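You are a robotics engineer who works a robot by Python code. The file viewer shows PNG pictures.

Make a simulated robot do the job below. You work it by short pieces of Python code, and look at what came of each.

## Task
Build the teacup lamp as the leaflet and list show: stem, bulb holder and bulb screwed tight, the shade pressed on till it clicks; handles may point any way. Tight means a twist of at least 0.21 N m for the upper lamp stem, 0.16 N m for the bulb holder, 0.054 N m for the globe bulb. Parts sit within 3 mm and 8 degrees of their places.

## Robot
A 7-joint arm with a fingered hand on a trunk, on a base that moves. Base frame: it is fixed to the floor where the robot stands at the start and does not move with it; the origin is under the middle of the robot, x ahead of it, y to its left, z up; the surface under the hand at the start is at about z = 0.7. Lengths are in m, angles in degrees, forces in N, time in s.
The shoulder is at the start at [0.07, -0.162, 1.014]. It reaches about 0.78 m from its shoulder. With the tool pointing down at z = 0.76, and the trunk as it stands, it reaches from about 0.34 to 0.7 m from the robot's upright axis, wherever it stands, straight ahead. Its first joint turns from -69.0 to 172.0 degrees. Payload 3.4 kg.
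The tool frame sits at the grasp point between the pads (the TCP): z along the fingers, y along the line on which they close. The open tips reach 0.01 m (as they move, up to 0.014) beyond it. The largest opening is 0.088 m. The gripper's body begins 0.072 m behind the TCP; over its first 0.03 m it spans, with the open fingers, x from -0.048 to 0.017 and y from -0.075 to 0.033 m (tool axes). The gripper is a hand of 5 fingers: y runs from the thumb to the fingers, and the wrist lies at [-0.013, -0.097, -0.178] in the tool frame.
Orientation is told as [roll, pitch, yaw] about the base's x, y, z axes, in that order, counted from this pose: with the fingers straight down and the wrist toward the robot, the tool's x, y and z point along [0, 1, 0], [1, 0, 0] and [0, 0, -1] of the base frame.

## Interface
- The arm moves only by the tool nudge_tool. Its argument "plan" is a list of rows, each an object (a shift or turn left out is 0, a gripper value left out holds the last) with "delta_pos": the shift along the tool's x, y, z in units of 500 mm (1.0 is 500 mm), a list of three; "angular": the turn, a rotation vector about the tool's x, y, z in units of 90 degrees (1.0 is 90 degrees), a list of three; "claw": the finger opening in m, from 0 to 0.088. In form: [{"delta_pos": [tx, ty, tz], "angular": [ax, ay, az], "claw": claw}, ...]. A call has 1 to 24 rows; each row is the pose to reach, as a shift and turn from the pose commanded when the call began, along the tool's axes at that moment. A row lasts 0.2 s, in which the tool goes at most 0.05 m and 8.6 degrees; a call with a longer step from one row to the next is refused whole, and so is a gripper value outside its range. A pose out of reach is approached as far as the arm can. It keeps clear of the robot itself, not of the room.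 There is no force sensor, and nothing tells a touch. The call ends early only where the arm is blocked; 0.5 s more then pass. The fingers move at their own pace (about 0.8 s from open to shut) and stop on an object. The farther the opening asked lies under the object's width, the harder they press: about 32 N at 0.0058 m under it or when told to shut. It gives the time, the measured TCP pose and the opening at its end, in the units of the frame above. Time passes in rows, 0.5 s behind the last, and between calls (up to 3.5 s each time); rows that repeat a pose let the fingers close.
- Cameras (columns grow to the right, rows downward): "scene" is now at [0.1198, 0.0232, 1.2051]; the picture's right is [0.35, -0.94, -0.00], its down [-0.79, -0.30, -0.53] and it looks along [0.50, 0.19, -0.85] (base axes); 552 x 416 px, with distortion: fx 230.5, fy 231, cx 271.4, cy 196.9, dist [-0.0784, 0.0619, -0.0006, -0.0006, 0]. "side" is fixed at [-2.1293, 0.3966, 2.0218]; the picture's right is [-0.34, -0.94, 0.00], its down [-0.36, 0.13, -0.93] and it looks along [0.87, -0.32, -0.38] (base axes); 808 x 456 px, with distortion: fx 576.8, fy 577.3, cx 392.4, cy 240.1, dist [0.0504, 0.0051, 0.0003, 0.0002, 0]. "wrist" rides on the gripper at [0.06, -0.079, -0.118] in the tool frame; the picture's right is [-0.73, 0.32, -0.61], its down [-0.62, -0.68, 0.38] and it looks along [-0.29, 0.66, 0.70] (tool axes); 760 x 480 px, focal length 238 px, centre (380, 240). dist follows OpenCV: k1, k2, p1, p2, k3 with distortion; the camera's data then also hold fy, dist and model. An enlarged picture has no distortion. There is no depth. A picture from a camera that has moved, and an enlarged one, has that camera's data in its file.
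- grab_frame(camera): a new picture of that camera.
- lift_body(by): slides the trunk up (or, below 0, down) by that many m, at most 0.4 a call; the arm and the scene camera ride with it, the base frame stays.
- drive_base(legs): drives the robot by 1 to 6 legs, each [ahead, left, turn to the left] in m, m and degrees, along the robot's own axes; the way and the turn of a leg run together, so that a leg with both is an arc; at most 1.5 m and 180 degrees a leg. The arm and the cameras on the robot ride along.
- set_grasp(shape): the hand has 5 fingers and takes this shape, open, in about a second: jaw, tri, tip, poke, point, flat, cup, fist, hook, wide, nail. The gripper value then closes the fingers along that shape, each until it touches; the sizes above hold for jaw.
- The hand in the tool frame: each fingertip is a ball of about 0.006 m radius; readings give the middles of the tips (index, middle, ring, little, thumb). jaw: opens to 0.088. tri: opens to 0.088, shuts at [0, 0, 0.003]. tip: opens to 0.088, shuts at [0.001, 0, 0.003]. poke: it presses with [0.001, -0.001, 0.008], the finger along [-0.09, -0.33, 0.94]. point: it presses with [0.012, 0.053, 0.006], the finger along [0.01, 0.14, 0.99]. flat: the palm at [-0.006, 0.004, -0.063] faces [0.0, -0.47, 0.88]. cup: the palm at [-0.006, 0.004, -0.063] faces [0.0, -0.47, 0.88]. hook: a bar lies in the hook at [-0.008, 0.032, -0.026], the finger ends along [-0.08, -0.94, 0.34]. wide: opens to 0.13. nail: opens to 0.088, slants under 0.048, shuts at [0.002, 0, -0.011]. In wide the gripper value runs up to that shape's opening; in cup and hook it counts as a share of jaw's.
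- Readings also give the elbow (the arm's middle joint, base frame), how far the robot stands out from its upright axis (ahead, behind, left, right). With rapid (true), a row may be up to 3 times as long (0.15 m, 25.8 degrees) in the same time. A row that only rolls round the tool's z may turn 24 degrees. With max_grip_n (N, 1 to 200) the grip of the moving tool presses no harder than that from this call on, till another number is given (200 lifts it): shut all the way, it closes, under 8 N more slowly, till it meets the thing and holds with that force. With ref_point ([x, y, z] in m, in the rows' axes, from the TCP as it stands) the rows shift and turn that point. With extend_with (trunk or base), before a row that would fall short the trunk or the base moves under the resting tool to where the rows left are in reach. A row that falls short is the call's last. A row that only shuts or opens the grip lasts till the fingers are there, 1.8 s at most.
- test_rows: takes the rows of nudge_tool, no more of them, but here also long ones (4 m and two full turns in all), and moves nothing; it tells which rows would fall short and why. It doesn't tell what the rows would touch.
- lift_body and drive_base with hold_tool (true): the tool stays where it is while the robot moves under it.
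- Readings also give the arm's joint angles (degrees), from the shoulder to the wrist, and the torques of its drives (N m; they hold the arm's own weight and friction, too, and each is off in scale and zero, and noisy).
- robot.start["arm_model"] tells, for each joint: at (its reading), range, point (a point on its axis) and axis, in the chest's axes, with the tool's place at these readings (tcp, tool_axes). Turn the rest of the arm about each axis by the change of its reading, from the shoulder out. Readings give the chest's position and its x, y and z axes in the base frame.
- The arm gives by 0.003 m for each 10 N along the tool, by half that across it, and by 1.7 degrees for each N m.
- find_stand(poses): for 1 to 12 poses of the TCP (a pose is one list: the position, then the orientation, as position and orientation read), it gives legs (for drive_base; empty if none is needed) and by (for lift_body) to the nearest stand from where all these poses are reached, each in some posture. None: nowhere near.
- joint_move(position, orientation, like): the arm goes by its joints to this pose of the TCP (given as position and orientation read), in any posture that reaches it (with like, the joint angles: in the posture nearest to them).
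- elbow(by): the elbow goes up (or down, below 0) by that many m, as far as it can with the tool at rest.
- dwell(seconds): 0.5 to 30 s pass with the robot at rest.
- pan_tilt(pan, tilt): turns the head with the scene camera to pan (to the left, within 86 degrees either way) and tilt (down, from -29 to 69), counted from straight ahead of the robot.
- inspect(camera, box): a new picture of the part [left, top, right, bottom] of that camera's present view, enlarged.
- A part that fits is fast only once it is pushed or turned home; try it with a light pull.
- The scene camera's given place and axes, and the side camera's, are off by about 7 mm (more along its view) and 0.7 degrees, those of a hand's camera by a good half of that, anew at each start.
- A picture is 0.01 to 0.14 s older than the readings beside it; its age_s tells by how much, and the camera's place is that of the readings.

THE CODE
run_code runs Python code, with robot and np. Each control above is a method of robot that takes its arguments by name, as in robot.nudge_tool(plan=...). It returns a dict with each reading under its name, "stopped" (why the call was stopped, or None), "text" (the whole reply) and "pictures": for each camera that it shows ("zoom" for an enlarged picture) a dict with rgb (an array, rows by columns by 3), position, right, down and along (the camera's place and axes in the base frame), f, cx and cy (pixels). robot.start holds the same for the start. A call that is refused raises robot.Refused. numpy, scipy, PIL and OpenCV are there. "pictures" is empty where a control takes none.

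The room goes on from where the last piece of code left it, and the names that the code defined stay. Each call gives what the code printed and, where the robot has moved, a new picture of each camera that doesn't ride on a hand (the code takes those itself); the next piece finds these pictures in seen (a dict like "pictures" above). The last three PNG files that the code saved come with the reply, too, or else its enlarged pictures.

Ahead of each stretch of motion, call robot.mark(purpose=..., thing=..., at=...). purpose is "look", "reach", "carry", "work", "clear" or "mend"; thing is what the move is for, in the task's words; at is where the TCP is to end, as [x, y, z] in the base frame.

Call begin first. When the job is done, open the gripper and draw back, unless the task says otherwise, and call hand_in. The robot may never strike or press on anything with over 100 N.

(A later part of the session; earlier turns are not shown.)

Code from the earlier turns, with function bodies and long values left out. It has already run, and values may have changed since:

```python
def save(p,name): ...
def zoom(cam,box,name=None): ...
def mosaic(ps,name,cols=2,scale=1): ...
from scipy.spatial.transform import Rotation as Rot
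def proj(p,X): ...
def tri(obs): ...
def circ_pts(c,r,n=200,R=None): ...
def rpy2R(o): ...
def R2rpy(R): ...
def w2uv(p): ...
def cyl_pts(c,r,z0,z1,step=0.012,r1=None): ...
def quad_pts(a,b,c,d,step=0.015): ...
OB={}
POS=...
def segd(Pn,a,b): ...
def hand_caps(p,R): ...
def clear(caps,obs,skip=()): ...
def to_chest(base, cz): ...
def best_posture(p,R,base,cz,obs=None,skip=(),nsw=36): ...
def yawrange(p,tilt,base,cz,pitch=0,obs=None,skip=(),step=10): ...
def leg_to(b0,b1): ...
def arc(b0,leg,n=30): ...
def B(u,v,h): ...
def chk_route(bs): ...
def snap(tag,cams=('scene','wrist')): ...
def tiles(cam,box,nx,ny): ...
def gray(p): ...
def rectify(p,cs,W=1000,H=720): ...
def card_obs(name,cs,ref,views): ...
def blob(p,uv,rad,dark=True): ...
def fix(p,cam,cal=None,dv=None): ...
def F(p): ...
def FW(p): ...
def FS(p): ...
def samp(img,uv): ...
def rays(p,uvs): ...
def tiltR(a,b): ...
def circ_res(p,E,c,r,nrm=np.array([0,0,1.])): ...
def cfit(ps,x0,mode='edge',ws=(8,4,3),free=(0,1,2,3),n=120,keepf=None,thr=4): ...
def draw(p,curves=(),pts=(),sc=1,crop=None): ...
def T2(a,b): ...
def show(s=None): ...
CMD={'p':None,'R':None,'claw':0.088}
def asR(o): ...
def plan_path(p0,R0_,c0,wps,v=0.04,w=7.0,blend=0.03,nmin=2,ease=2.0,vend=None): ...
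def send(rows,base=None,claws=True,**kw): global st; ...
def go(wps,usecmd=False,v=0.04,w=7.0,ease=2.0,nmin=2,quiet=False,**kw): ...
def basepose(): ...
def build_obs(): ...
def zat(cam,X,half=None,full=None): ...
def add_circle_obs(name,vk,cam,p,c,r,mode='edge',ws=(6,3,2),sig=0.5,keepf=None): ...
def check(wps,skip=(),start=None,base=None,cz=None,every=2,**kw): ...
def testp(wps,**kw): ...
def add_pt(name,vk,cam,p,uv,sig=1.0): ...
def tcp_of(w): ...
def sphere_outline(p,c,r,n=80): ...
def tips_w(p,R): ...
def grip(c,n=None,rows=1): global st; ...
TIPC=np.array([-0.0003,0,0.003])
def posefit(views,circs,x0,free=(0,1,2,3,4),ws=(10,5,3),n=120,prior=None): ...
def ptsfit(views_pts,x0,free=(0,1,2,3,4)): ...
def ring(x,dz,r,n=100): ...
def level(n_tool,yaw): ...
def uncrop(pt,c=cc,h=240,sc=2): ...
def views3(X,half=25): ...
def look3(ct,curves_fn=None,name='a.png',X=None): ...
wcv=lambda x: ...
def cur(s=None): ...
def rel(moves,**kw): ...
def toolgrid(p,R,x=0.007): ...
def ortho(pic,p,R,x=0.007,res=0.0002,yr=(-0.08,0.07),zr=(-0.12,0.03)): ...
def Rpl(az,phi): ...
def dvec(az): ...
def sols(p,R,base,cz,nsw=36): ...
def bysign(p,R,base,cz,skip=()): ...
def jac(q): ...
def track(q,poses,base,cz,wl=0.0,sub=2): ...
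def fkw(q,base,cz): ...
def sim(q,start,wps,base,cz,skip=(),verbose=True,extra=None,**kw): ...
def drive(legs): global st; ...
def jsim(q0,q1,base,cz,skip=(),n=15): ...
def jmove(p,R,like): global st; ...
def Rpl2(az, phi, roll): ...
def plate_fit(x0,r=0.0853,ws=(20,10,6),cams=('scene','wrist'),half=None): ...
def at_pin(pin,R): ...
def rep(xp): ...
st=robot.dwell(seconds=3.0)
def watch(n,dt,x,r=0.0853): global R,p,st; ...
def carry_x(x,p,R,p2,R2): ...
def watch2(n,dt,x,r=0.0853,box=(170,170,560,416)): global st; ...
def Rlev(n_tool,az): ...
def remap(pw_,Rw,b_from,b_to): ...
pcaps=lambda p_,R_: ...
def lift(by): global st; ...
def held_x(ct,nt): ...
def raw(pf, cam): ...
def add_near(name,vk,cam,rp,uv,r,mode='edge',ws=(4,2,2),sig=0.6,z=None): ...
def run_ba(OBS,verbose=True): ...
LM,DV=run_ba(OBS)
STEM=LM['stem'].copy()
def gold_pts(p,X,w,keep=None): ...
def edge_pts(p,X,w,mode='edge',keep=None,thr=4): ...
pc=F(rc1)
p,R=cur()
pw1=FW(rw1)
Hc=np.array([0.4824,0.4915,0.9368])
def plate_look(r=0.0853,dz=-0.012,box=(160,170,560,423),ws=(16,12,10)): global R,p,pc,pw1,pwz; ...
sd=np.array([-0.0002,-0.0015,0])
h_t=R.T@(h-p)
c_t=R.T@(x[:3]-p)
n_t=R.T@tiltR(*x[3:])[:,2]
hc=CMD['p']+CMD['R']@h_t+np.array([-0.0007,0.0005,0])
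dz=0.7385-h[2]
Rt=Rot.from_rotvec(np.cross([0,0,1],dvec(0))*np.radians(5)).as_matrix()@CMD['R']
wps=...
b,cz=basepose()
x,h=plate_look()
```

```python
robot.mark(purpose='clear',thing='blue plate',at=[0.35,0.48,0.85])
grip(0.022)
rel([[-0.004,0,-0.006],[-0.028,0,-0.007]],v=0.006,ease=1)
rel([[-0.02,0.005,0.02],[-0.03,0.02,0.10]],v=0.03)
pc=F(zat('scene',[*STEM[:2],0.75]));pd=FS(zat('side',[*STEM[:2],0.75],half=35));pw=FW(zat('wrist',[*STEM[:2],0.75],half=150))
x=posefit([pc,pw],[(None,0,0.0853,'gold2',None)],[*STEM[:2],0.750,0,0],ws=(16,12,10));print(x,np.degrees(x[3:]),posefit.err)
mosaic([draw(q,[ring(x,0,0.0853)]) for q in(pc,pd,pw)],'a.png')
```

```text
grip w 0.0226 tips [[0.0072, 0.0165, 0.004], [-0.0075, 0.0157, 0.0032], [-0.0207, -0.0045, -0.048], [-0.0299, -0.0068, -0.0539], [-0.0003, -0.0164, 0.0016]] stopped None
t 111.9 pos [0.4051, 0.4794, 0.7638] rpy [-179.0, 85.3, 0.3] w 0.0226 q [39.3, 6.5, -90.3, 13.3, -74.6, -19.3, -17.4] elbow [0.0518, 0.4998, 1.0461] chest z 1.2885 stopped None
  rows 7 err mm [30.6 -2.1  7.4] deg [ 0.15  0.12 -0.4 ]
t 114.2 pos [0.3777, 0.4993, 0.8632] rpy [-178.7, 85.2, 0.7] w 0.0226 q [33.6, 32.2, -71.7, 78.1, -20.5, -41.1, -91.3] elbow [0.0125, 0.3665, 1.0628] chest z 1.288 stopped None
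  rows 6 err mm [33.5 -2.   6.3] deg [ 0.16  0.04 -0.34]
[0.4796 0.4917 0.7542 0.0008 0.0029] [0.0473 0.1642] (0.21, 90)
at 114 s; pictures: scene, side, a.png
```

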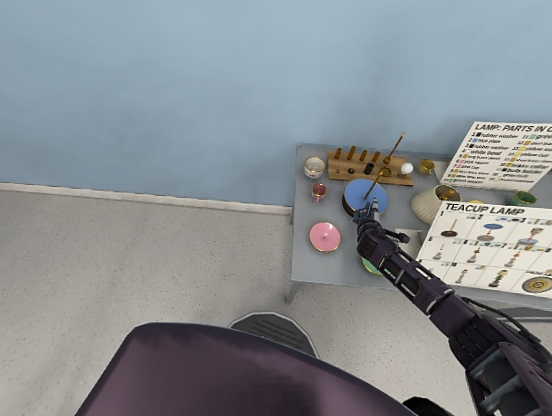

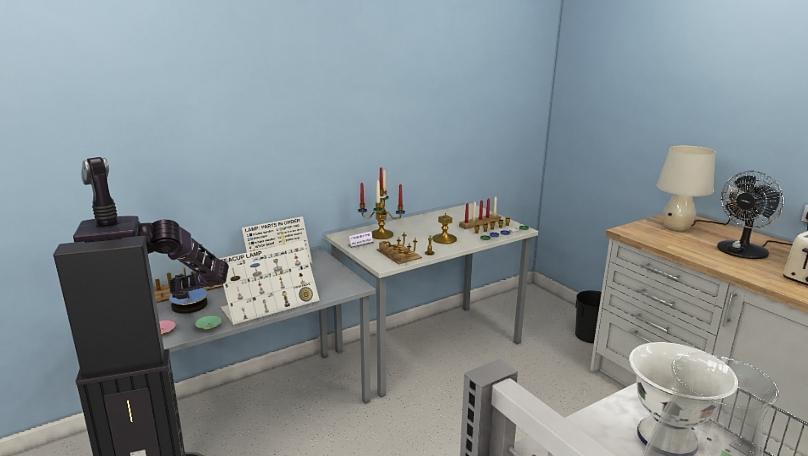

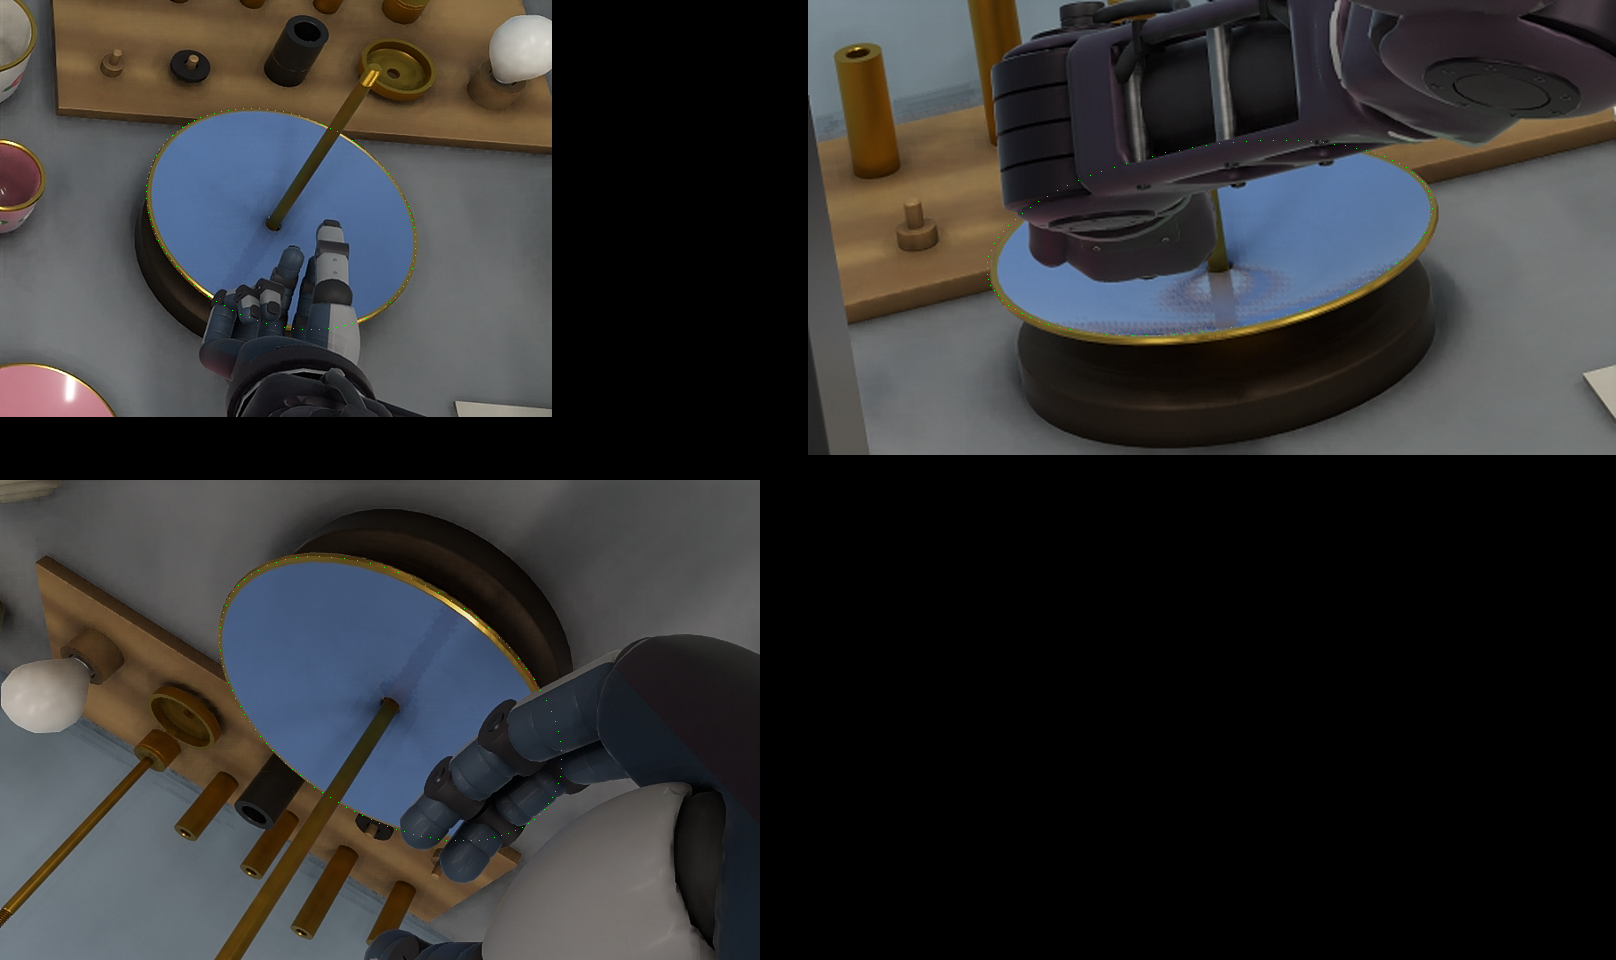

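```python
class Short(Exception): pass
def resync():
    CMD['p'],CMD['R']=cur()
def send(rows,base=None,claws=True,tol=0.009,**kw):
    global st
    p0,R0_=base if base is not None else cur()
    nchunk=int(np.ceil(len(rows)/24));size=int(np.ceil(len(rows)/nchunk))
    for i in range(0,len(rows),size):
        ch=rows[i:i+size];plan=[]
        for p,R,c in ch:
            row={'delta_pos':[float(x) for x in R0_.T@(p-p0)/0.5],'angular':[float(x) for x in Rot.from_matrix(R0_.T@R).as_rotvec()/(np.pi/2)]}
            if claws and c is not None: row['claw']=float(c)
            plan.append(row)
        st=robot.nudge_tool(plan=plan,**kw)
        p0,R0_=ch[-1][0],ch[-1][1]
        CMD['p'],CMD['R']=p0,R0_
        if claws and ch[-1][2] is not None: CMD['claw']=ch[-1][2]
        extra=[l for l in st['text'].split('\n') if l.split(':')[0] not in st]
        if extra: print('NOTE',extra)
        pe,Re=cur(st);ang=np.degrees(Rot.from_matrix(Re@R0_.T).magnitude())
        if st['stopped'] or np.linalg.norm(pe-p0)>tol or ang>4 or any('short' in l for l in extra):
            print(st['text']);resync();raise Short('off by %.1f mm %.1f deg'%(np.linalg.norm(pe-p0)*1e3,ang))
    return True
resync()
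x=posefit([pc,pd],[(None,0,0.0853,'gold2',None)],[*STEM[:2],0.751,0,0],ws=(12,10,8));print(x,np.degrees(x[3:]),posefit.err)
x=posefit([pc],[(None,0,0.0853,'gold2',None)],[*STEM[:2],0.751,0,0],ws=(12,10,8),free=(2,3,4));print(x,np.degrees(x[3:]),posefit.err)
z1=F(zat('scene',STEM))
mosaic([draw(z1,pts=[STEM],sc=4,crop=(STEM,150)),draw(pc,pts=[[*STEM[:2],0.7385]],sc=4,crop=([*STEM[:2],0.7385],150))],'a.png')
```

```text
[ 0.4813  0.4906  0.7517  0.0058 -0.0096] [ 0.3314 -0.5515] (0.27, 110)
[ 0.4825  0.4909  0.7511 -0.0082  0.009 ] [-0.4683  0.5142] (0.47, 58)
at 114 s; pictures: a.png
```

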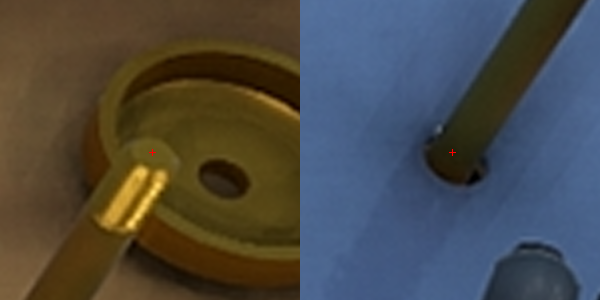

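```python
for k in('s1','sL','s3','s4','holder','w2','psau','gsau','ysau','ustem'): POS[k]=list(LM[k][:2])
POS['lamp']=list(STEM[:2]);rt=OB['rtable'];build_obs();OB['rtable']=rt
OB['plate']=np.vstack([circ_pts([*STEM[:2],0.751],r,int(r*500)) for r in(0.086,0.06,0.035)])
LST=B(0.84,0.52,-82);b,cz=basepose()
pw_=np.r_[POS['w2'],0.99];Rw_=rpy2R([13,0,-50])
pt,Rt=remap(pw_,Rw_,LST,b);print(pt,w2uv(pt))
ss=[x for x in sols(pt,Rt,b,cz,72) if x[0][5]<0 and -60<x[0][4]<120]
for x_ in ss[::3]: print(x_[0].round(),round(x_[3]))
cand=max(ss,key=lambda x:x[3]);print(cand[0])
jsim(st['joint angles'],cand[0],b,cz,n=10)
legs=chk_route([b,B(0.96,0.15,-55),LST])
```

```text
[0.2562 0.8014 0.99  ] [0.7247 0.4274 0.99  ]
[ 112.  -12. -145.  102.   30.  -30.  149.] 2
[ 105.   -4. -136.  102.   38.  -37.  130.] 11
[  97.    3. -125.  102.   40.  -45.  115.] 22
[  88.    8. -114.  102.   40.  -53.  103.] 28
[  78.   12. -101.  102.   38.  -61.   91.] 20
[ 67.  13. -89. 102.  34. -68.  80.] 13
[ 56.  11. -76. 102.  30. -75.  69.] 6
[ 46.   7. -64. 102.  24. -81.  57.] 0
[  91.2145    6.9165 -117.6627  101.9001   40.4488  -50.5021  106.5943]
0.0 [0.374 0.501 0.863] hand 0.075 lamp arm 0.182 leaflet
0.11 [0.387 0.547 0.884] hand 0.078 lamp arm 0.207 leaflet
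0.22 [0.391 0.595 0.903] hand 0.106 lamp arm 0.227 leaflet
0.33 [0.385 0.643 0.919] hand 0.143 pcup arm 0.243 leaflet
0.44 [0.371 0.688 0.934] hand 0.161 pcup arm 0.256 leaflet
0.56 [0.35  0.728 0.948] hand 0.187 pcup arm 0.267 leaflet
0.67 [0.324 0.761 0.96 ] hand 0.217 pcup arm 0.277 leaflet
0.78 [0.298 0.784 0.972] hand 0.246 pcup arm 0.295 leaflet
0.89 [0.274 0.798 0.982] hand 0.271 pcup arm 0.318 leaflet
1.0 [0.256 0.801 0.99 ] hand 0.288 pcup arm 0.346 leaflet
[  0.021   0.329 -39.7  ] leg clearance 0.07300000000000001 max v 0.15
[  0.25    0.303 -27.   ] leg clearance 0.05299999999999999 max v 0.52
at 114 s; pictures: none, as the robot has not moved
```

```python
robot.mark(purpose='reach',thing='second rubber washer',at=POS['w2']+[0.722])
go([(CMD['p']+[-0.04,0.04,0.085],None,0.042)],usecmd=True)
jmove(pt,Rt,cand[0])
drive(legs)
lift(-0.08)
resync()
```

```text
t 115.6 pos [0.3347, 0.54, 0.9457] rpy [-178.7, 85.2, 0.6] w 0.0411 q [35.2, 37.6, -72.2, 105.1, -12.3, -62.4, -99.7] elbow [0.006, 0.3402, 1.0775] chest z 1.288 stopped None
  rows 5 err mm [-2.5  0.1 -1.9] deg [-0.06  0.02 -0.01]
t 120.2 pos [0.2566, 0.8008, 0.9907] rpy [13.1, -0.1, 16.7] w 0.0411 q [87.7, 8.3, -113.5, 102.2, 39.7, -54.0, 103.1] elbow [0.165, 0.4809, 1.2689] chest z 1.288 stopped None
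err [0.7 0.3 1.3] [ 0.16 -0.04  0.  ]
t 124.9 pos [0.6256, 0.573, 0.99] rpy [13.1, 0.0, -48.7] w 0.0411 q [87.6, 8.2, -113.5, 102.2, 39.6, -54.0, 103.1] elbow [0.2961, 0.5228, 1.2651] chest z 1.2891 stopped None
base (0.3218, 0.9443, -67.7) [0.8495 0.523  0.    ]
t 126.4 pos [0.6238, 0.573, 0.911] rpy [13.1, -0.1, -48.8] w 0.0411 q [87.7, 8.3, -113.4, 102.4, 39.6, -54.2, 103.2] elbow [0.2978, 0.5216, 1.183] chest z 1.2094 stopped None
at 126 s; pictures: scene, side
```

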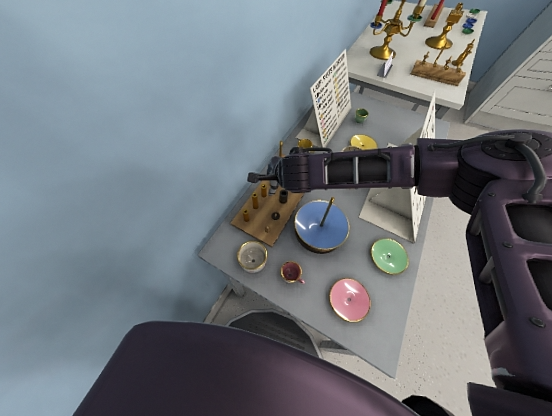

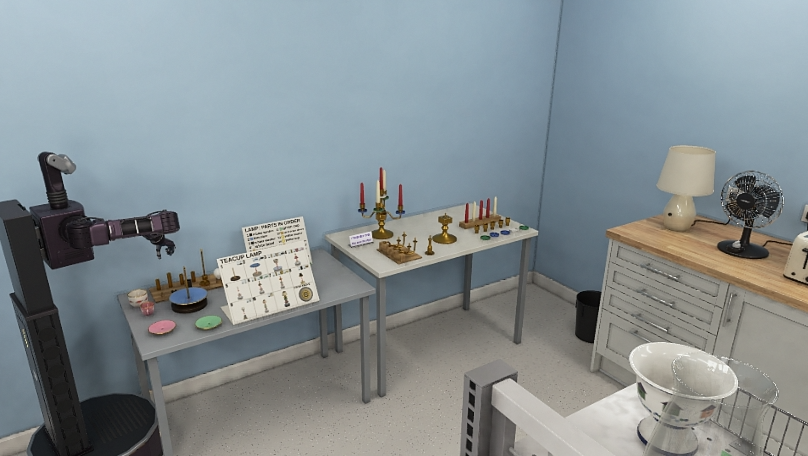

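```python
def finger_caps(w,shape='tri'):
    y=w/2+0.006;f=np.clip((w-0.009)/0.037,0,2.2)
    dip=0.021+0.017*f;pip=0.030+0.012*f
    caps=[]
    xs=[0.007,-0.007] if shape=='tri' else [0.005,-0.009,-0.023]
    for x in xs: caps+=[((x,y,0.003),(x,dip,-0.009),0.007),((x,dip,-0.009),(x,pip+0.003,-0.029),0.0075),((x,pip+0.003,-0.029),(x,0.028,-0.064),0.008)]
    if shape=='tri': caps+=[((-0.021,0.0185,-0.028),(-0.021,-0.0015,-0.032),0.007),((-0.034,0.014,-0.036),(-0.032,-0.003,-0.04),0.007),((-0.036,0.014,-0.036),(-0.038,0.015,-0.07),0.008)]
    else: caps+=[((-0.036,y,-0.013),(-0.04,pip,-0.04),0.007),((-0.04,pip,-0.04),(-0.038,0.015,-0.07),0.008)]
    caps+=[((0,-y,0.003),(0,-y-0.005,-0.014),0.007),((0,-y-0.005,-0.014),(0,-0.031-0.16*w,-0.043),0.009),((0,-0.027,-0.05),(-0.003,-0.022,-0.075),0.016)]
    return lambda p,R:[(p+R@np.array(a),p+R@np.array(b),r) for a,b,r in caps]
def simh(wps,skip=(),w_=0.04,shape='tri',**kw):
    b,cz=basepose();return sim(st['joint angles'],(CMD['p'],CMD['R']),wps,b,cz,skip=skip,extra=finger_caps(w_,shape),**kw)
Rg=rpy2R([13,0,-42]);W2=np.r_[POS['w2'],0.7195];tgt=W2-Rg@TIPC
wps=[(tgt+[0,0,0.06],Rg,0.040),(tgt+[0,0,0.015],Rg,None,0.03),(tgt,Rg,None,0.012)]
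simh(wps)
go(wps,usecmd=True)
p,R=cur();pf=FW(zat('wrist',p+R@TIPC));print(tips_w(p,R)[[0,1,4]])
x=cfit([pf],list(LM['w2'])+[0.0141],'in_dark',(12,5,2),free=(0,1,2),keepf=lambda p_,X,x:proj(p_,X)[:,1]<proj(p_,x[:3])[0,1]+10);print(x,cfit.err)
pw_,Rw_=tcp_of(raw(pf,'wrist'));print('washer top in tool',Rw_.T@(x[:3]-pw_))
save({'rgb':draw(pf,[circ_pts([*LM['w2'][:2],z],0.0141,100) for z in(0.7215,0.7175)]+[sphere_outline(pf,c,0.006) for c in tips_w(pw_,Rw_)[[0,1,4]]])},'a.png')
```

```text
q [  64    4 -121   69   22  -29   98] margin 26 err 0.000 |q6|min 29 dq 7 ez 1.06 arm 0.039 lamp hand 0.007 holder rows 8
t 128.3 pos [0.6192, 0.5561, 0.7213] rpy [13.3, -0.1, -42.2] w 0.0399 q [61.4, 4.1, -116.8, 68.8, 22.5, -30.4, 93.1] elbow [0.3007, 0.574, 1.0514] chest z 1.2099 stopped None
  rows 8 err mm [ 1.1 -0.  -1.3] deg [ 0.16 -0.22 -0.21]
[[0.6431 0.545  0.7186]
 [0.6331 0.5338 0.7165]
 [0.5987 0.5748 0.7197]]
[0.6162 0.5584 0.7239 0.0141 0.     0.    ] (0.5896574207627009, 29)
washer top in tool [ 0.0017 -0.0013 -0.0025]
at 128 s; pictures: scene, side, a.png
```

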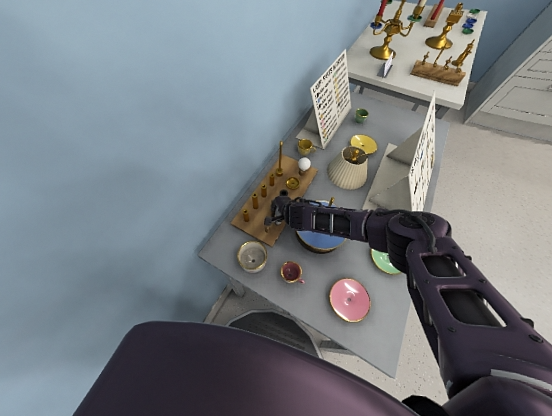

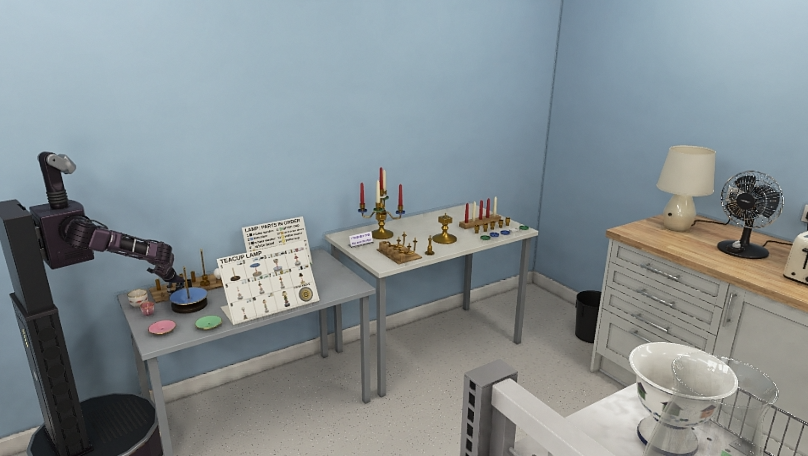

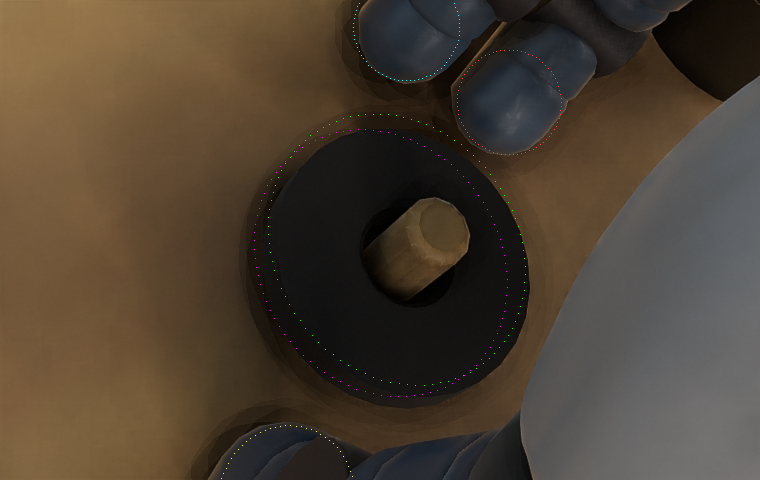

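```python
grip(0.0,8)
robot.mark(purpose='carry',thing='second rubber washer',at=POS['lamp']+[0.748])
rel([[0,0,0.03]],v=0.015)
z=zat('wrist',cur()[0]+R@TIPC);p,R=tcp_of(z);pf=FW(z)
def washer_fit(pf,x0):
    up=lambda p_,X,c:proj(p_,X)[:,1]<proj(p_,c)[0,1]
    dn=lambda p_,X,c:proj(p_,X)[:,1]>proj(p_,c)[0,1]
    return x0
save({'rgb':draw(pf,[sphere_outline(pf,c,0.006) for c in tips_w(p,R)[[0,1,4]]])},'a.png');print(st['fingertips'])
```

```text
grip w 0.0222 tips [[0.0086, 0.0138, 0.0029], [-0.0089, 0.0157, 0.0032], [-0.0212, -0.0063, -0.0513], [-0.0299, -0.007, -0.0567], [-0.0004, -0.0194, 0.0022]] stopped None
t 131.5 pos [0.6173, 0.556, 0.7515] rpy [13.0, 0.0, -41.9] w 0.0194 q [66.5, 5.8, -117.8, 76.3, 25.0, -34.1, 94.1] elbow [0.2982, 0.5559, 1.0724] chest z 1.2077 stopped None
  rows 5 err mm [ 0.5 -0.6 -1.3] deg [-0.06  0.02  0.13]
[[0.0073, 0.0147, 0.0041], [-0.0068, 0.0134, 0.0018], [-0.0207, -0.0038, -0.0557], [-0.0308, -0.0042, -0.0593], [-0.0011, -0.0168, 0.0018]]
at 132 s; pictures: scene, side, a.png
```

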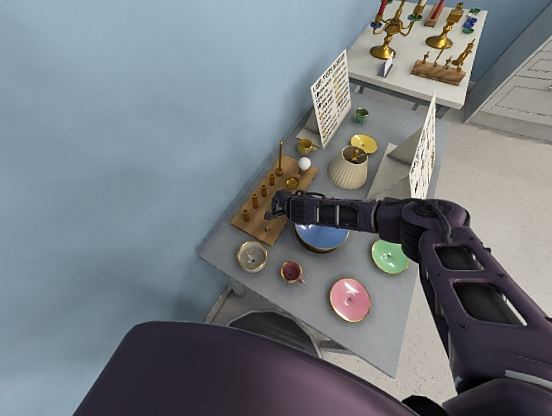

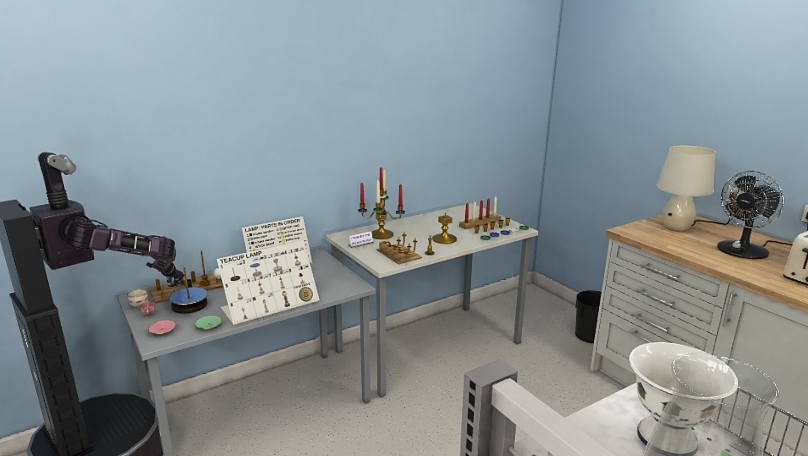

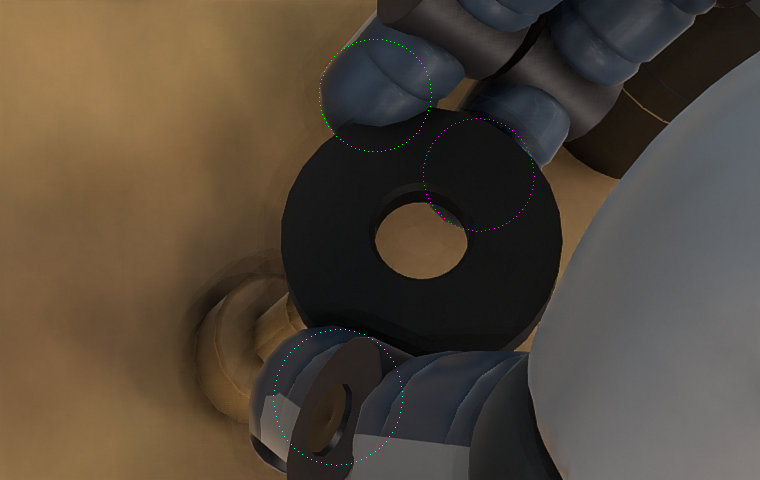

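```python
def fit_washer(pf,x0):
    p_,R_=tcp_of(raw(pf,'wrist'));T=tips_w(p_,R_)[[0,1,4]]
    def vis(pp,X,c):
        u=proj(pp,X);ok=np.ones(len(X),bool)
        for t_,rad in zip(T,(62,75,80)): ok&=np.linalg.norm(u-proj(pp,t_)[0],axis=1)>rad
        ok&=~((u[:,1]>proj(pp,T[2])[0,1]-60));return ok
    def side(sg):
        def f(pp,X,c):
            x=fit_washer.x;n=tiltR(*x[3:])[:,2];v=c-pp['position'];return ((X-c)@(v-n*(v@n)))*sg>0.25*np.linalg.norm((X-c)[0])*np.linalg.norm(v-n*(v@n))
        return f
    x=np.array(x0)
    for ws in((14,8),(5,3),(3,2)):
        fit_washer.x=x
        x=posefit([pf],[(None,0,0.0140,'in_dark',lambda a,b,c:vis(a,b,c)&side(1)(a,b,c)),(None,-0.004,0.0140,'in_dark',lambda a,b,c:vis(a,b,c)&side(-1)(a,b,c)),(None,-0.0005,0.0048,'in_bright',side(-1)),(None,-0.0035,0.0048,'in_bright',side(1))],x,ws=ws)
    n=tiltR(*x[3:])[:,2];print('washer c_t',R_.T@(x[:3]-p_),'n_t',R_.T@n,posefit.err);return x,R_.T@(x[:3]-p_),R_.T@n
x0=ptsfit([(pf,[(281,245),(300,175),(400,120),(470,115),(535,165),(562,240)],0,0.0140),(pf,[(421,279),(385,265),(455,266)],-0.0005,0.0048),(pf,[(421,202),(390,213),(450,213)],-0.0035,0.0048)],[*p,0.2,0])
print(x0)
x,c_t,n_t=fit_washer(pf,x0)
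zd=FS(zat('side',p,half=20))
cv=[ring(x,0,.014),ring(x,-.0005,.0048),ring(x,-.0035,.0048),ring(x,-.004,.014)]
mosaic([draw(pf,cv),draw(zd,cv)],'a.png');print(R2rpy(level(n_t,-68)))
```

```text
res [ 0.1  0.9 -6.9  3.4 -0.9  1.1  0.4  0.5  0.7  2.8  2.8  0.1]
[ 0.617   0.554   0.752  -0.4164  0.2402]
washer c_t [-0.0009  0.0008 -0.0019] n_t [ 0.5893 -0.1112 -0.8002] (0.21, 131)
[ 36.3684   6.3822 -68.    ]
at 132 s; pictures: a.png
```

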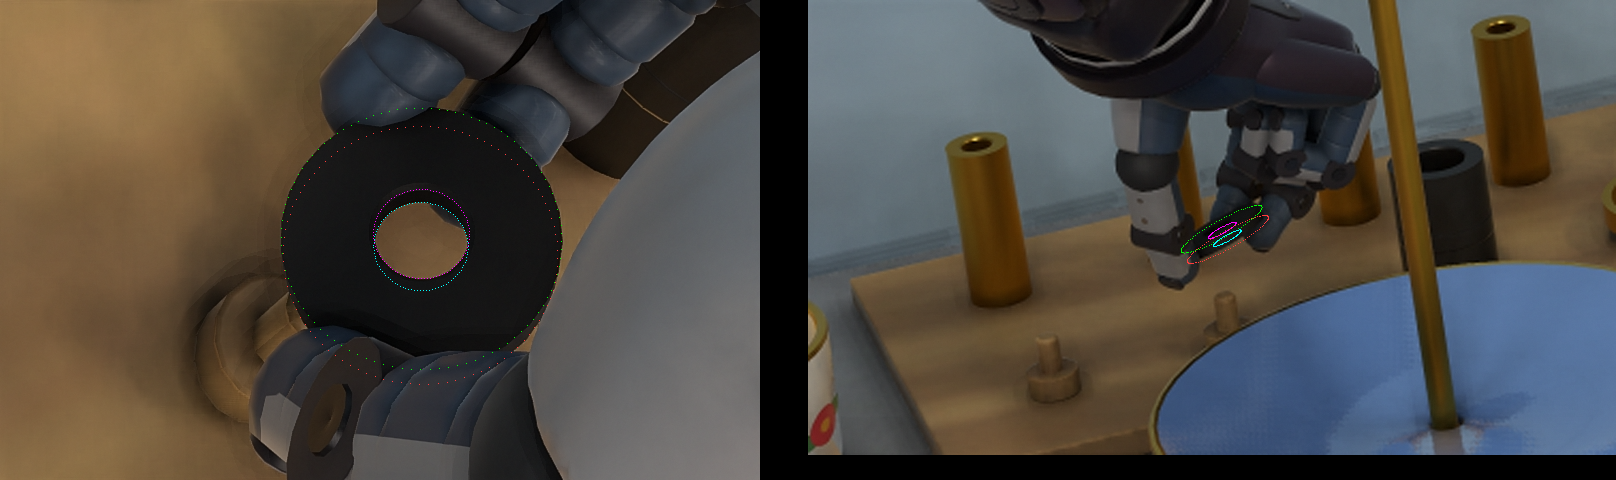

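```python
Rl=level(n_t,-68);pT=STEM+[0,0,0.011]-Rl@c_t
mid=Rot.from_matrix([CMD['R'],Rl]).mean().as_matrix()
wps=[([0.60,0.555,0.87],mid),([0.545,0.53,0.94],Rl),(pT+[0,0,0.015],Rl),(pT,Rl,None,0.012)]
simh(wps,w_=0.02,v=0.035)
go(wps,usecmd=True,v=0.035)
def washer_look():
    global p,R,c_t,n_t,pf,pc,pd,x
    p,R=cur();z=zat('wrist',p+R@c_t);pf=FW(z);pw_,Rw_=tcp_of(z)
    x0=held_x(c_t,n_t);x0[:3]=pw_+Rw_@c_t
    x,c_t,n_t=fit_washer(pf,x0)
    pc=F(zat('scene',x[:3]));pd=FS(zat('side',x[:3],half=20))
    xx=held_x(c_t,n_t);print('washer top - stem',((xx[:3]-STEM)*1e3).round(1),'by cam pose',((x[:3]-STEM)*1e3).round(1),'tilt',np.degrees(xx[3:]).round(1),st['fingertips'])
    cv=lambda x:[ring(x,-.0005,.0048,40),ring(x,-.0035,.0048,40),ring(x,0,.014,60)]
    tip=[circ_pts(STEM,0.0028,30),circ_pts(STEM-[0,0,0.0012],0.004,30)]
    mosaic([draw(pf,cv(x)+tip,sc=2,crop=(x[:3],240)),draw(pc,cv(xx)+tip,sc=5,crop=(x[:3],240)),draw(pd,cv(xx)+tip,sc=2,crop=(x[:3],240))],'a.png',cols=3)
washer_look()
```

```text
q [  76   46 -104  113   34  -37  109] margin 28 err 0.000 |q6|min 34 dq 7 ez 1.08 arm 0.045 lamp hand 0.004 lamp rows 12
t 134.4 pos [0.4847, 0.4913, 0.9129] rpy [36.6, 6.2, -67.8] w 0.0002 q [75.0, 45.1, -102.8, 113.6, 34.0, -38.1, 108.9] elbow [0.1014, 0.532, 1.1406] chest z 1.2118 stopped None
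  rows 12 err mm [ 0.7 -0.3  3.2] deg [-0.07 -0.31  0.15]
washer c_t [-0.0029  0.005   0.0053] n_t [ 0.7076 -0.2664 -0.6544] (0.67, 75)
washer top - stem [ 4.4 -2.5  6.8] by cam pose [ 4.2 -1.8  7.3] tilt [-12.6   6. ] [[0.0072, 0.0008, 0.0028], [-0.006, 0.0013, 0.0004], [-0.0208, -0.0063, -0.0491], [-0.0294, -0.0064, -0.0539], [0.0007, -0.0027, 0.0019]]
at 134 s; pictures: scene, side, a.png
```

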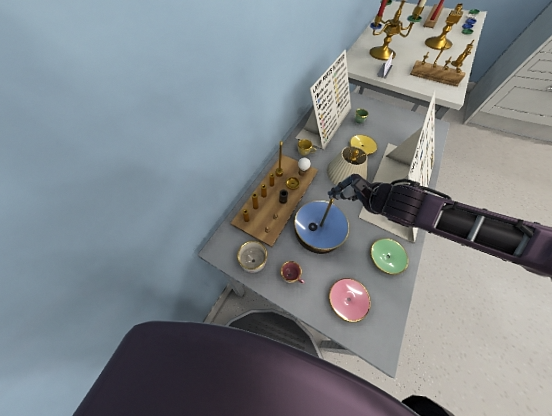

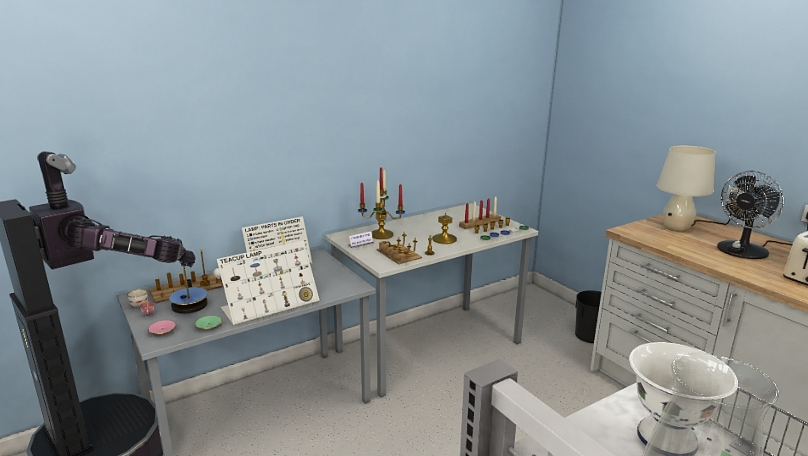

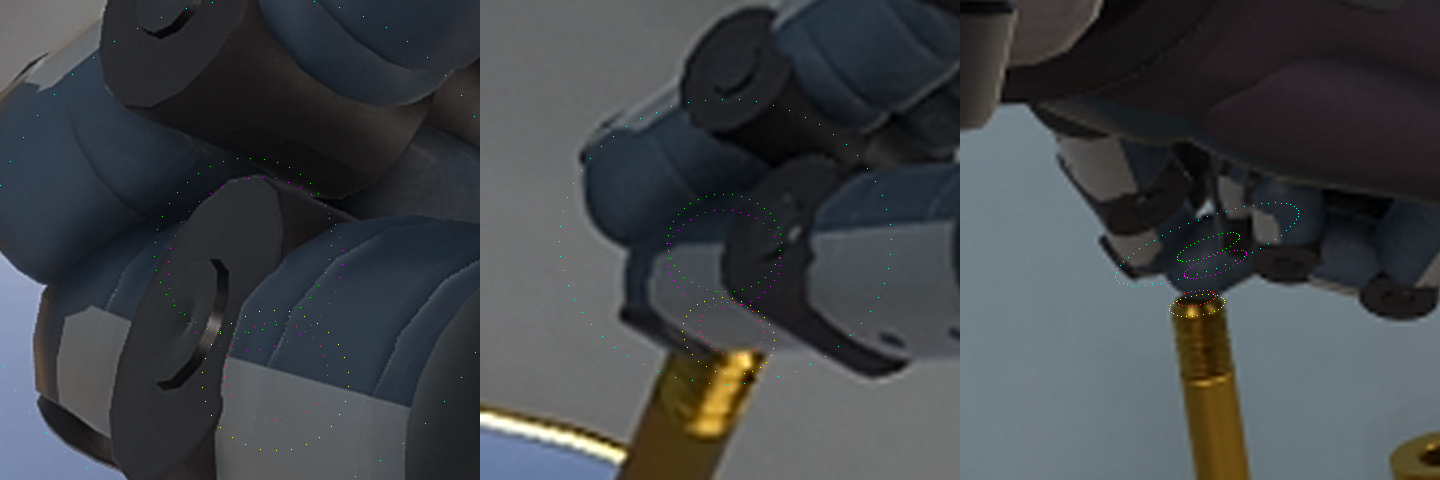

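```python
robot.mark(purpose='mend',thing='second rubber washer',at=[0.50,0.51,0.745])
rel([([0.0,0.0,0.02],0.0),([0.0,0.02,0.03],0.04)],v=0.02)
d=snap('drop');z1=F(zat('scene',[*STEM[:2],0.745],full=d['scene']));z2=FW(zat('wrist',[0.50,0.51,0.745],half=80,full=d['wrist']));z3=FS(zat('side',[*STEM[:2],0.745],half=30))
x=posefit([z1,z3],[(None,0,0.0853,'gold2',None)],[*STEM[:2],0.751,0,0],ws=(12,10,8));print('plate',x,np.degrees(x[3:]),posefit.err)
mosaic([draw(z1,pts=[STEM]),z2,z3,d['wrist']],'a.png')
```

```text
t 136.0 pos [0.4846, 0.5133, 0.9389] rpy [36.3, 6.5, -68.0] w 0.0386 q [78.1, 46.0, -102.6, 120.5, 34.9, -43.7, 111.9] elbow [0.0938, 0.5278, 1.1544] chest z 1.2094 stopped None
  rows 5 err mm [ 0.2  0.5 -1.1] deg [ 0.11  0.04 -0.03]
plate [ 0.4824  0.49    0.7507 -0.0017 -0.01  ] [-0.0945 -0.5717] (0.34, 148)
at 136 s; pictures: scene, side, a.png
```

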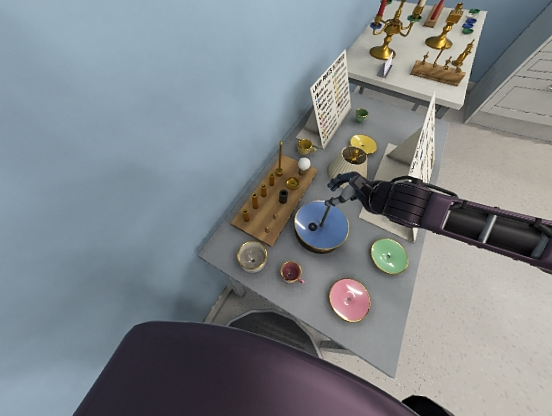

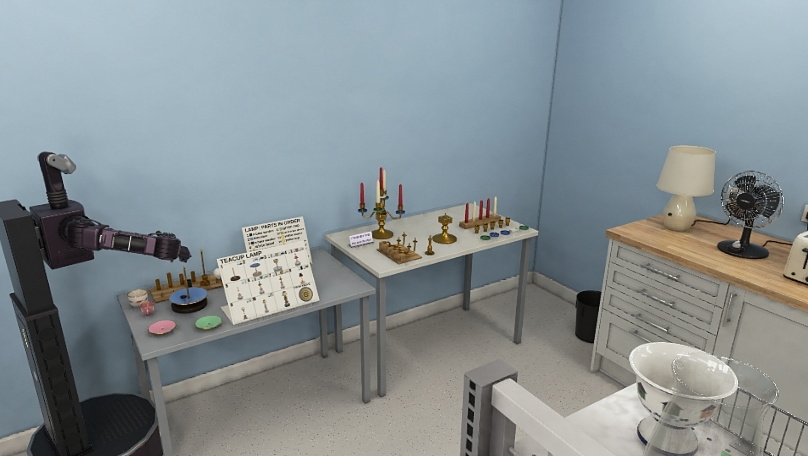

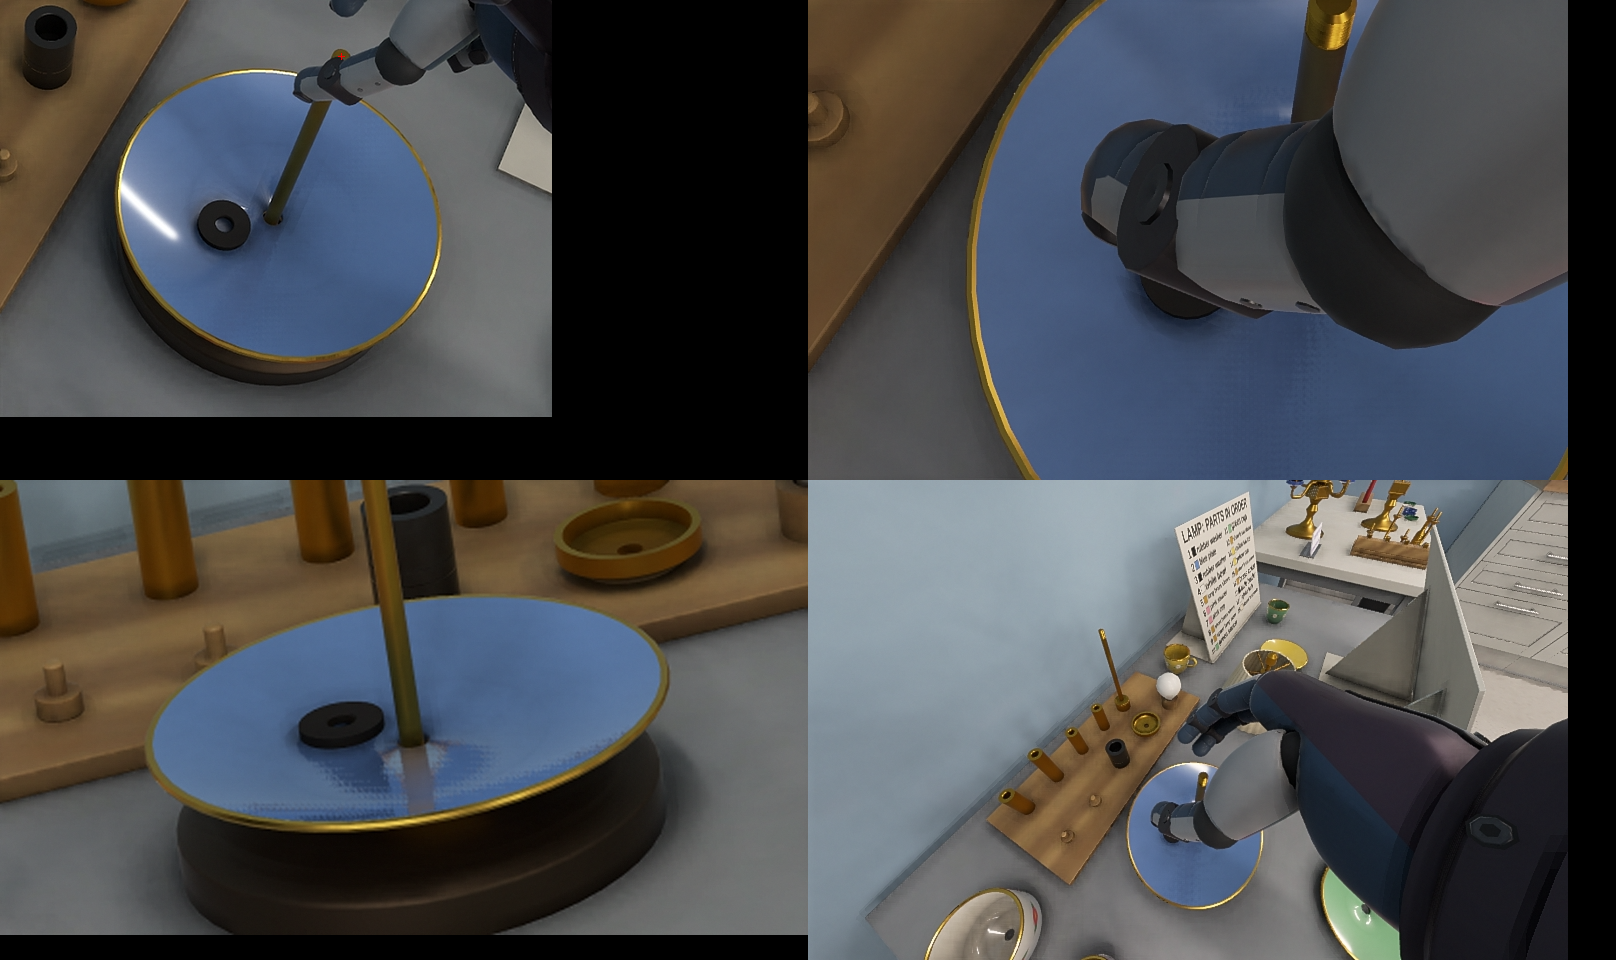

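```python
X,e=tri([(z1,(224,223)),(z3,(341,720-480))]);print(X,e)
far=lambda p,X,c:((X-c)@(c-p['position']))>0
near=lambda p,X,c:((X-c)@(c-p['position']))<0
xw=posefit([z1,z3],[(None,0,0.014,'in_dark',far),(None,-0.004,0.014,'in_dark',near)],[*X,0,0],ws=(5,3,2));print(xw,np.degrees(xw[3:]),posefit.err)
dv=STEM[:2]-xw[:2];hs=np.degrees(np.arctan2(dv[1],dv[0]));print('stem from washer',np.linalg.norm(dv),hs)
OB['stem']=np.array([[*STEM[:2],z] for z in np.arange(0.74,0.901,0.003)])
b,cz=basepose()
for name,bb in [('here',b),('closer',B(0.77,0.53,-82)),('closer turned',B(0.78,0.54,-60))]:
  for cz_ in(1.21,1.3):
    print(name,cz_)
    for off in(-50,-35,-20,0,35):
        yaw=hs-90+off;Rr=rpy2R([6,0,yaw]);pp=np.r_[xw[:2],0.745]
        print('  yaw %.0f'%yaw,bysign(pp,Rr,bb,cz_,skip=('plate',)))
```

```text
[0.4986 0.5129 0.7419] [0.00036047425612282234, 0.0003604742561228262]
[ 0.4986  0.5132  0.742  -0.0001  0.0031] [-0.0053  0.18  ] (0.45, 240)
stem from washer 0.027486766127277584 -125.71929490008576
here 1.21
  yaw -266  | none | none
  yaw -251  | none | none
  yaw -236  | none | none
  yaw -216  | none | none
  yaw -181  | none | none
here 1.3
  yaw -266  | none | none
  yaw -251  | none | none
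  yaw -236  | none | none
  yaw -216  | none | none
  yaw -181  | none | none
closer 1.21
  yaw -266  | m11 [  71   -2 -131   51  137  -70 -125] ez1.09 c0.03 | m11 [  71   -2 -131   51  -43   70   55] ez1.09 c0.03
  yaw -251  | m 7 [  72   -8 -139   47  139  -74 -137] ez1.10 c0.03 | m 7 [  72   -8 -139   47  -41   74   43] ez1.10 c0.03
  yaw -236  | m 2 [  71  -11 -137   46  130  -79 -144] ez1.09 c0.03 | m 2 [  71  -11 -137   46  -50   79   36] ez1.09 c0.03
  yaw -216  | m 3 [  73  -16 -144   49  127  -78 -155] ez1.10 c0.04 | m 3 [  73  -16 -144   49  -53   78   25] ez1.10 c0.04
  yaw -181  | m 3 [  75  -17 -143   64  103  -78 -165] ez1.11 c0.06 | m 3 [  75  -17 -143   64  -77   78   15] ez1.11 c0.06
closer 1.3
  yaw -266  | none | none
  yaw -251  | none | none
  yaw -236  | none | none
  yaw -216  | none | none
  yaw -181  | none | m 0 [  49  -23 -138   21  -91   81   -5] ez1.10 c0.06
closer turned 1.21
  yaw -266  | m21 [  73   31 -126   74  129  -59 -118] ez1.11 c0.04 | m21 [  73   31 -126   74  -51   59   62] ez1.11 c0.04
  yaw -251  | m14 [  72   28 -124   73  122  -67 -124] ez1.11 c0.04 | m14 [  72   28 -124   73  -58   67   56] ez1.11 c0.04
  yaw -236  | m14 [  76   21 -133   73  123  -67 -134] ez1.12 c0.04 | m14 [  76   21 -133   73  -57   67   46] ez1.12 c0.04
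  yaw -216  | m 8 [  75   19 -131   75  111  -73 -140] ez1.11 c0.04 | m 8 [  75   19 -131   75  -69   73   40] ez1.11 c0.04
  yaw -181  | m 7 [  78   12 -138   84   96  -74 -152] ez1.13 c0.06 | m 7 [  78   12 -138   84  -84   74   28] ez1.13 c0.06
closer turned 1.3
  yaw -266  | m19 [  57   20 -123   46  133  -62 -132] ez1.13 c0.03 | m19 [  57   20 -123   46  -47   62   48] ez1.13 c0.03
  yaw -251  | m15 [  59   14 -131   43  135  -66 -142] ez1.13 c0.04 | m15 [  59   14 -131   43  -45   66   38] ez1.13 c0.04
  yaw -236  | m11 [  59   12 -130   43  125  -70 -147] ez1.13 c0.04 | m11 [  59   12 -130   43  -55   70   33] ez1.13 c0.04
  yaw -216  | m 8 [  61    7 -139   47  120  -69 -155] ez1.13 c0.05 | m 8 [  61    7 -139   47  -60   69   25] ez1.13 c0.05
  yaw -181  | m10 [  62    7 -137   60   93  -71 -162] ez1.14 c0.06 | m10 [  62    7 -137   60  -87   71   18] ez1.14 c0.06
at 136 s; pictures: none, as the robot has not moved
```

```python
st=robot.set_grasp(shape='nail');CMD['claw']=0.088;print(st['fingertips'],st['grip_width'])
p,R=cur();zf2=F(zat('scene',p+R@np.array([0,0,-0.035]),half=55));save({'rgb':ortho(zf2,p,R)},'a.png')
IDX=np.array(st['fingertips'][0])
def nail_caps(p,R,w=0.088):
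    y=w/2+0.006;f=np.clip((w-0.009)/0.037,0,2.2);dip=0.021+0.015*f;pip=0.030+0.008*f
    caps=[((0.005,y,0.003),(0.005,dip,-0.011),0.007),((0.005,dip,-0.011),(0.006,pip,-0.031),0.0075),((0.006,pip,-0.031),(0.007,0.028,-0.064),0.009),
    ((-0.008,0.021,-0.026),(-0.008,-0.0015,-0.028),0.007),((-0.021,0.0185,-0.028),(-0.021,-0.0015,-0.032),0.007),((-0.034,0.014,-0.036),(-0.032,-0.003,-0.04),0.007),((-0.036,0.014,-0.036),(-0.038,0.015,-0.07),0.008),
    ((0,-y,0.003),(0,-y-0.003,-0.014),0.007),((0,-y-0.003,-0.014),(0,-0.031-0.16*w,-0.043),0.009),((0,-0.027,-0.05),(-0.003,-0.022,-0.075),0.016)]
    return [(p+R@np.array(a),p+R@np.array(b),r) for a,b,r in caps]
def onarc(a,r,z): return np.r_[STEM[:2]+r*dvec(a)[:2],z]
a0=hs+180
def drag_wps(y0,y1,a1,pit=4):
    out=[]
    for s in np.linspace(0,1,6):
        Rr=rpy2R([0,pit,y0+(y1-y0)*s]);out.append((onarc(a0+(a1-a0)*s,0.0275+0.003*s,0.7457)-Rr@IDX,Rr,None,0.009))
    return out
for y0,y1,a1 in[(-75,-75,180),(-65,-80,185)]:
    dw=drag_wps(y0,y1,a1)
    w1=[(CMD['p']+[0.02,0.06,0.01],Rot.from_matrix([CMD['R'],dw[0][1]]).mean().as_matrix()),(dw[0][0]+[0.003,0.012,0.12],dw[0][1]),(dw[0][0]+[0,0,0.012],dw[0][1])]
    r1=sim(st['joint angles'],(CMD['p'],CMD['R']),w1,b,cz,skip=('plate','lamp'),extra=nail_caps)
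    r2=sim(r1['q'],r1['end'],dw,b,cz,skip=('plate','lamp'),extra=nail_caps)
    Rp=rpy2R([3,0,a1-270+8]);pp=onarc(a1,0.0305,0.745)
    r3=sim(r2['q'],r2['end'],[(r2['end'][0]+[0,0,0.015],None),(pp+[0,0,0.015],Rp),(pp,Rp),(pp+[0,0,0.17],Rp),(STEM+[0,0,0.0],Rp)],b,cz,skip=('plate','lamp'),extra=lambda p,R:nail_caps(p,R,0.038))
    print('pinch clearance',clear(hand_caps(pp,Rp)+nail_caps(pp,Rp,0.038),{'stem':OB['stem']})[0]-0.004)
```

```text
[[-0.0005, 0.0468, 0.0028], [-0.0072, -0.0035, -0.0371], [-0.0217, -0.0059, -0.0474], [-0.031, -0.0071, -0.0522], [-0.0003, -0.0498, 0.0008]] 0.0848
q [  64   18 -114  101   23  -77  114] margin 0 err 0.000 |q6|min 44 dq 12 ez 1.07 arm 0.108 stem hand 0.021 stem rows 10
q [  63   26 -115  103   20  -72  112] margin 4 err 0.000 |q6|min 72 dq 1 ez 1.06 arm 0.101 stem hand 0.012 stem rows 11
q [  85   25 -111  113   39  -81  116] margin 0 err 0.000 |q6|min 71 dq 6 ez 1.07 arm 0.076 stem hand 0.015 stem rows 10
pinch clearance 0.013084796627095916
q [  68   20 -119  103   22  -69  110] margin 3 err 0.000 |q6|min 44 dq 11 ez 1.08 arm 0.105 stem hand 0.023 stem rows 10
q [  65   23 -117  102   23  -74  118] margin 7 err 0.000 |q6|min 69 dq 2 ez 1.07 arm 0.097 stem hand 0.012 stem rows 10
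q [  84   27 -110  113   37  -78  111] margin 3 err 0.000 |q6|min 67 dq 6 ez 1.08 arm 0.075 stem hand 0.015 stem rows 10
pinch clearance 0.013084796627095888
at 137 s; pictures: scene, side, a.png
```

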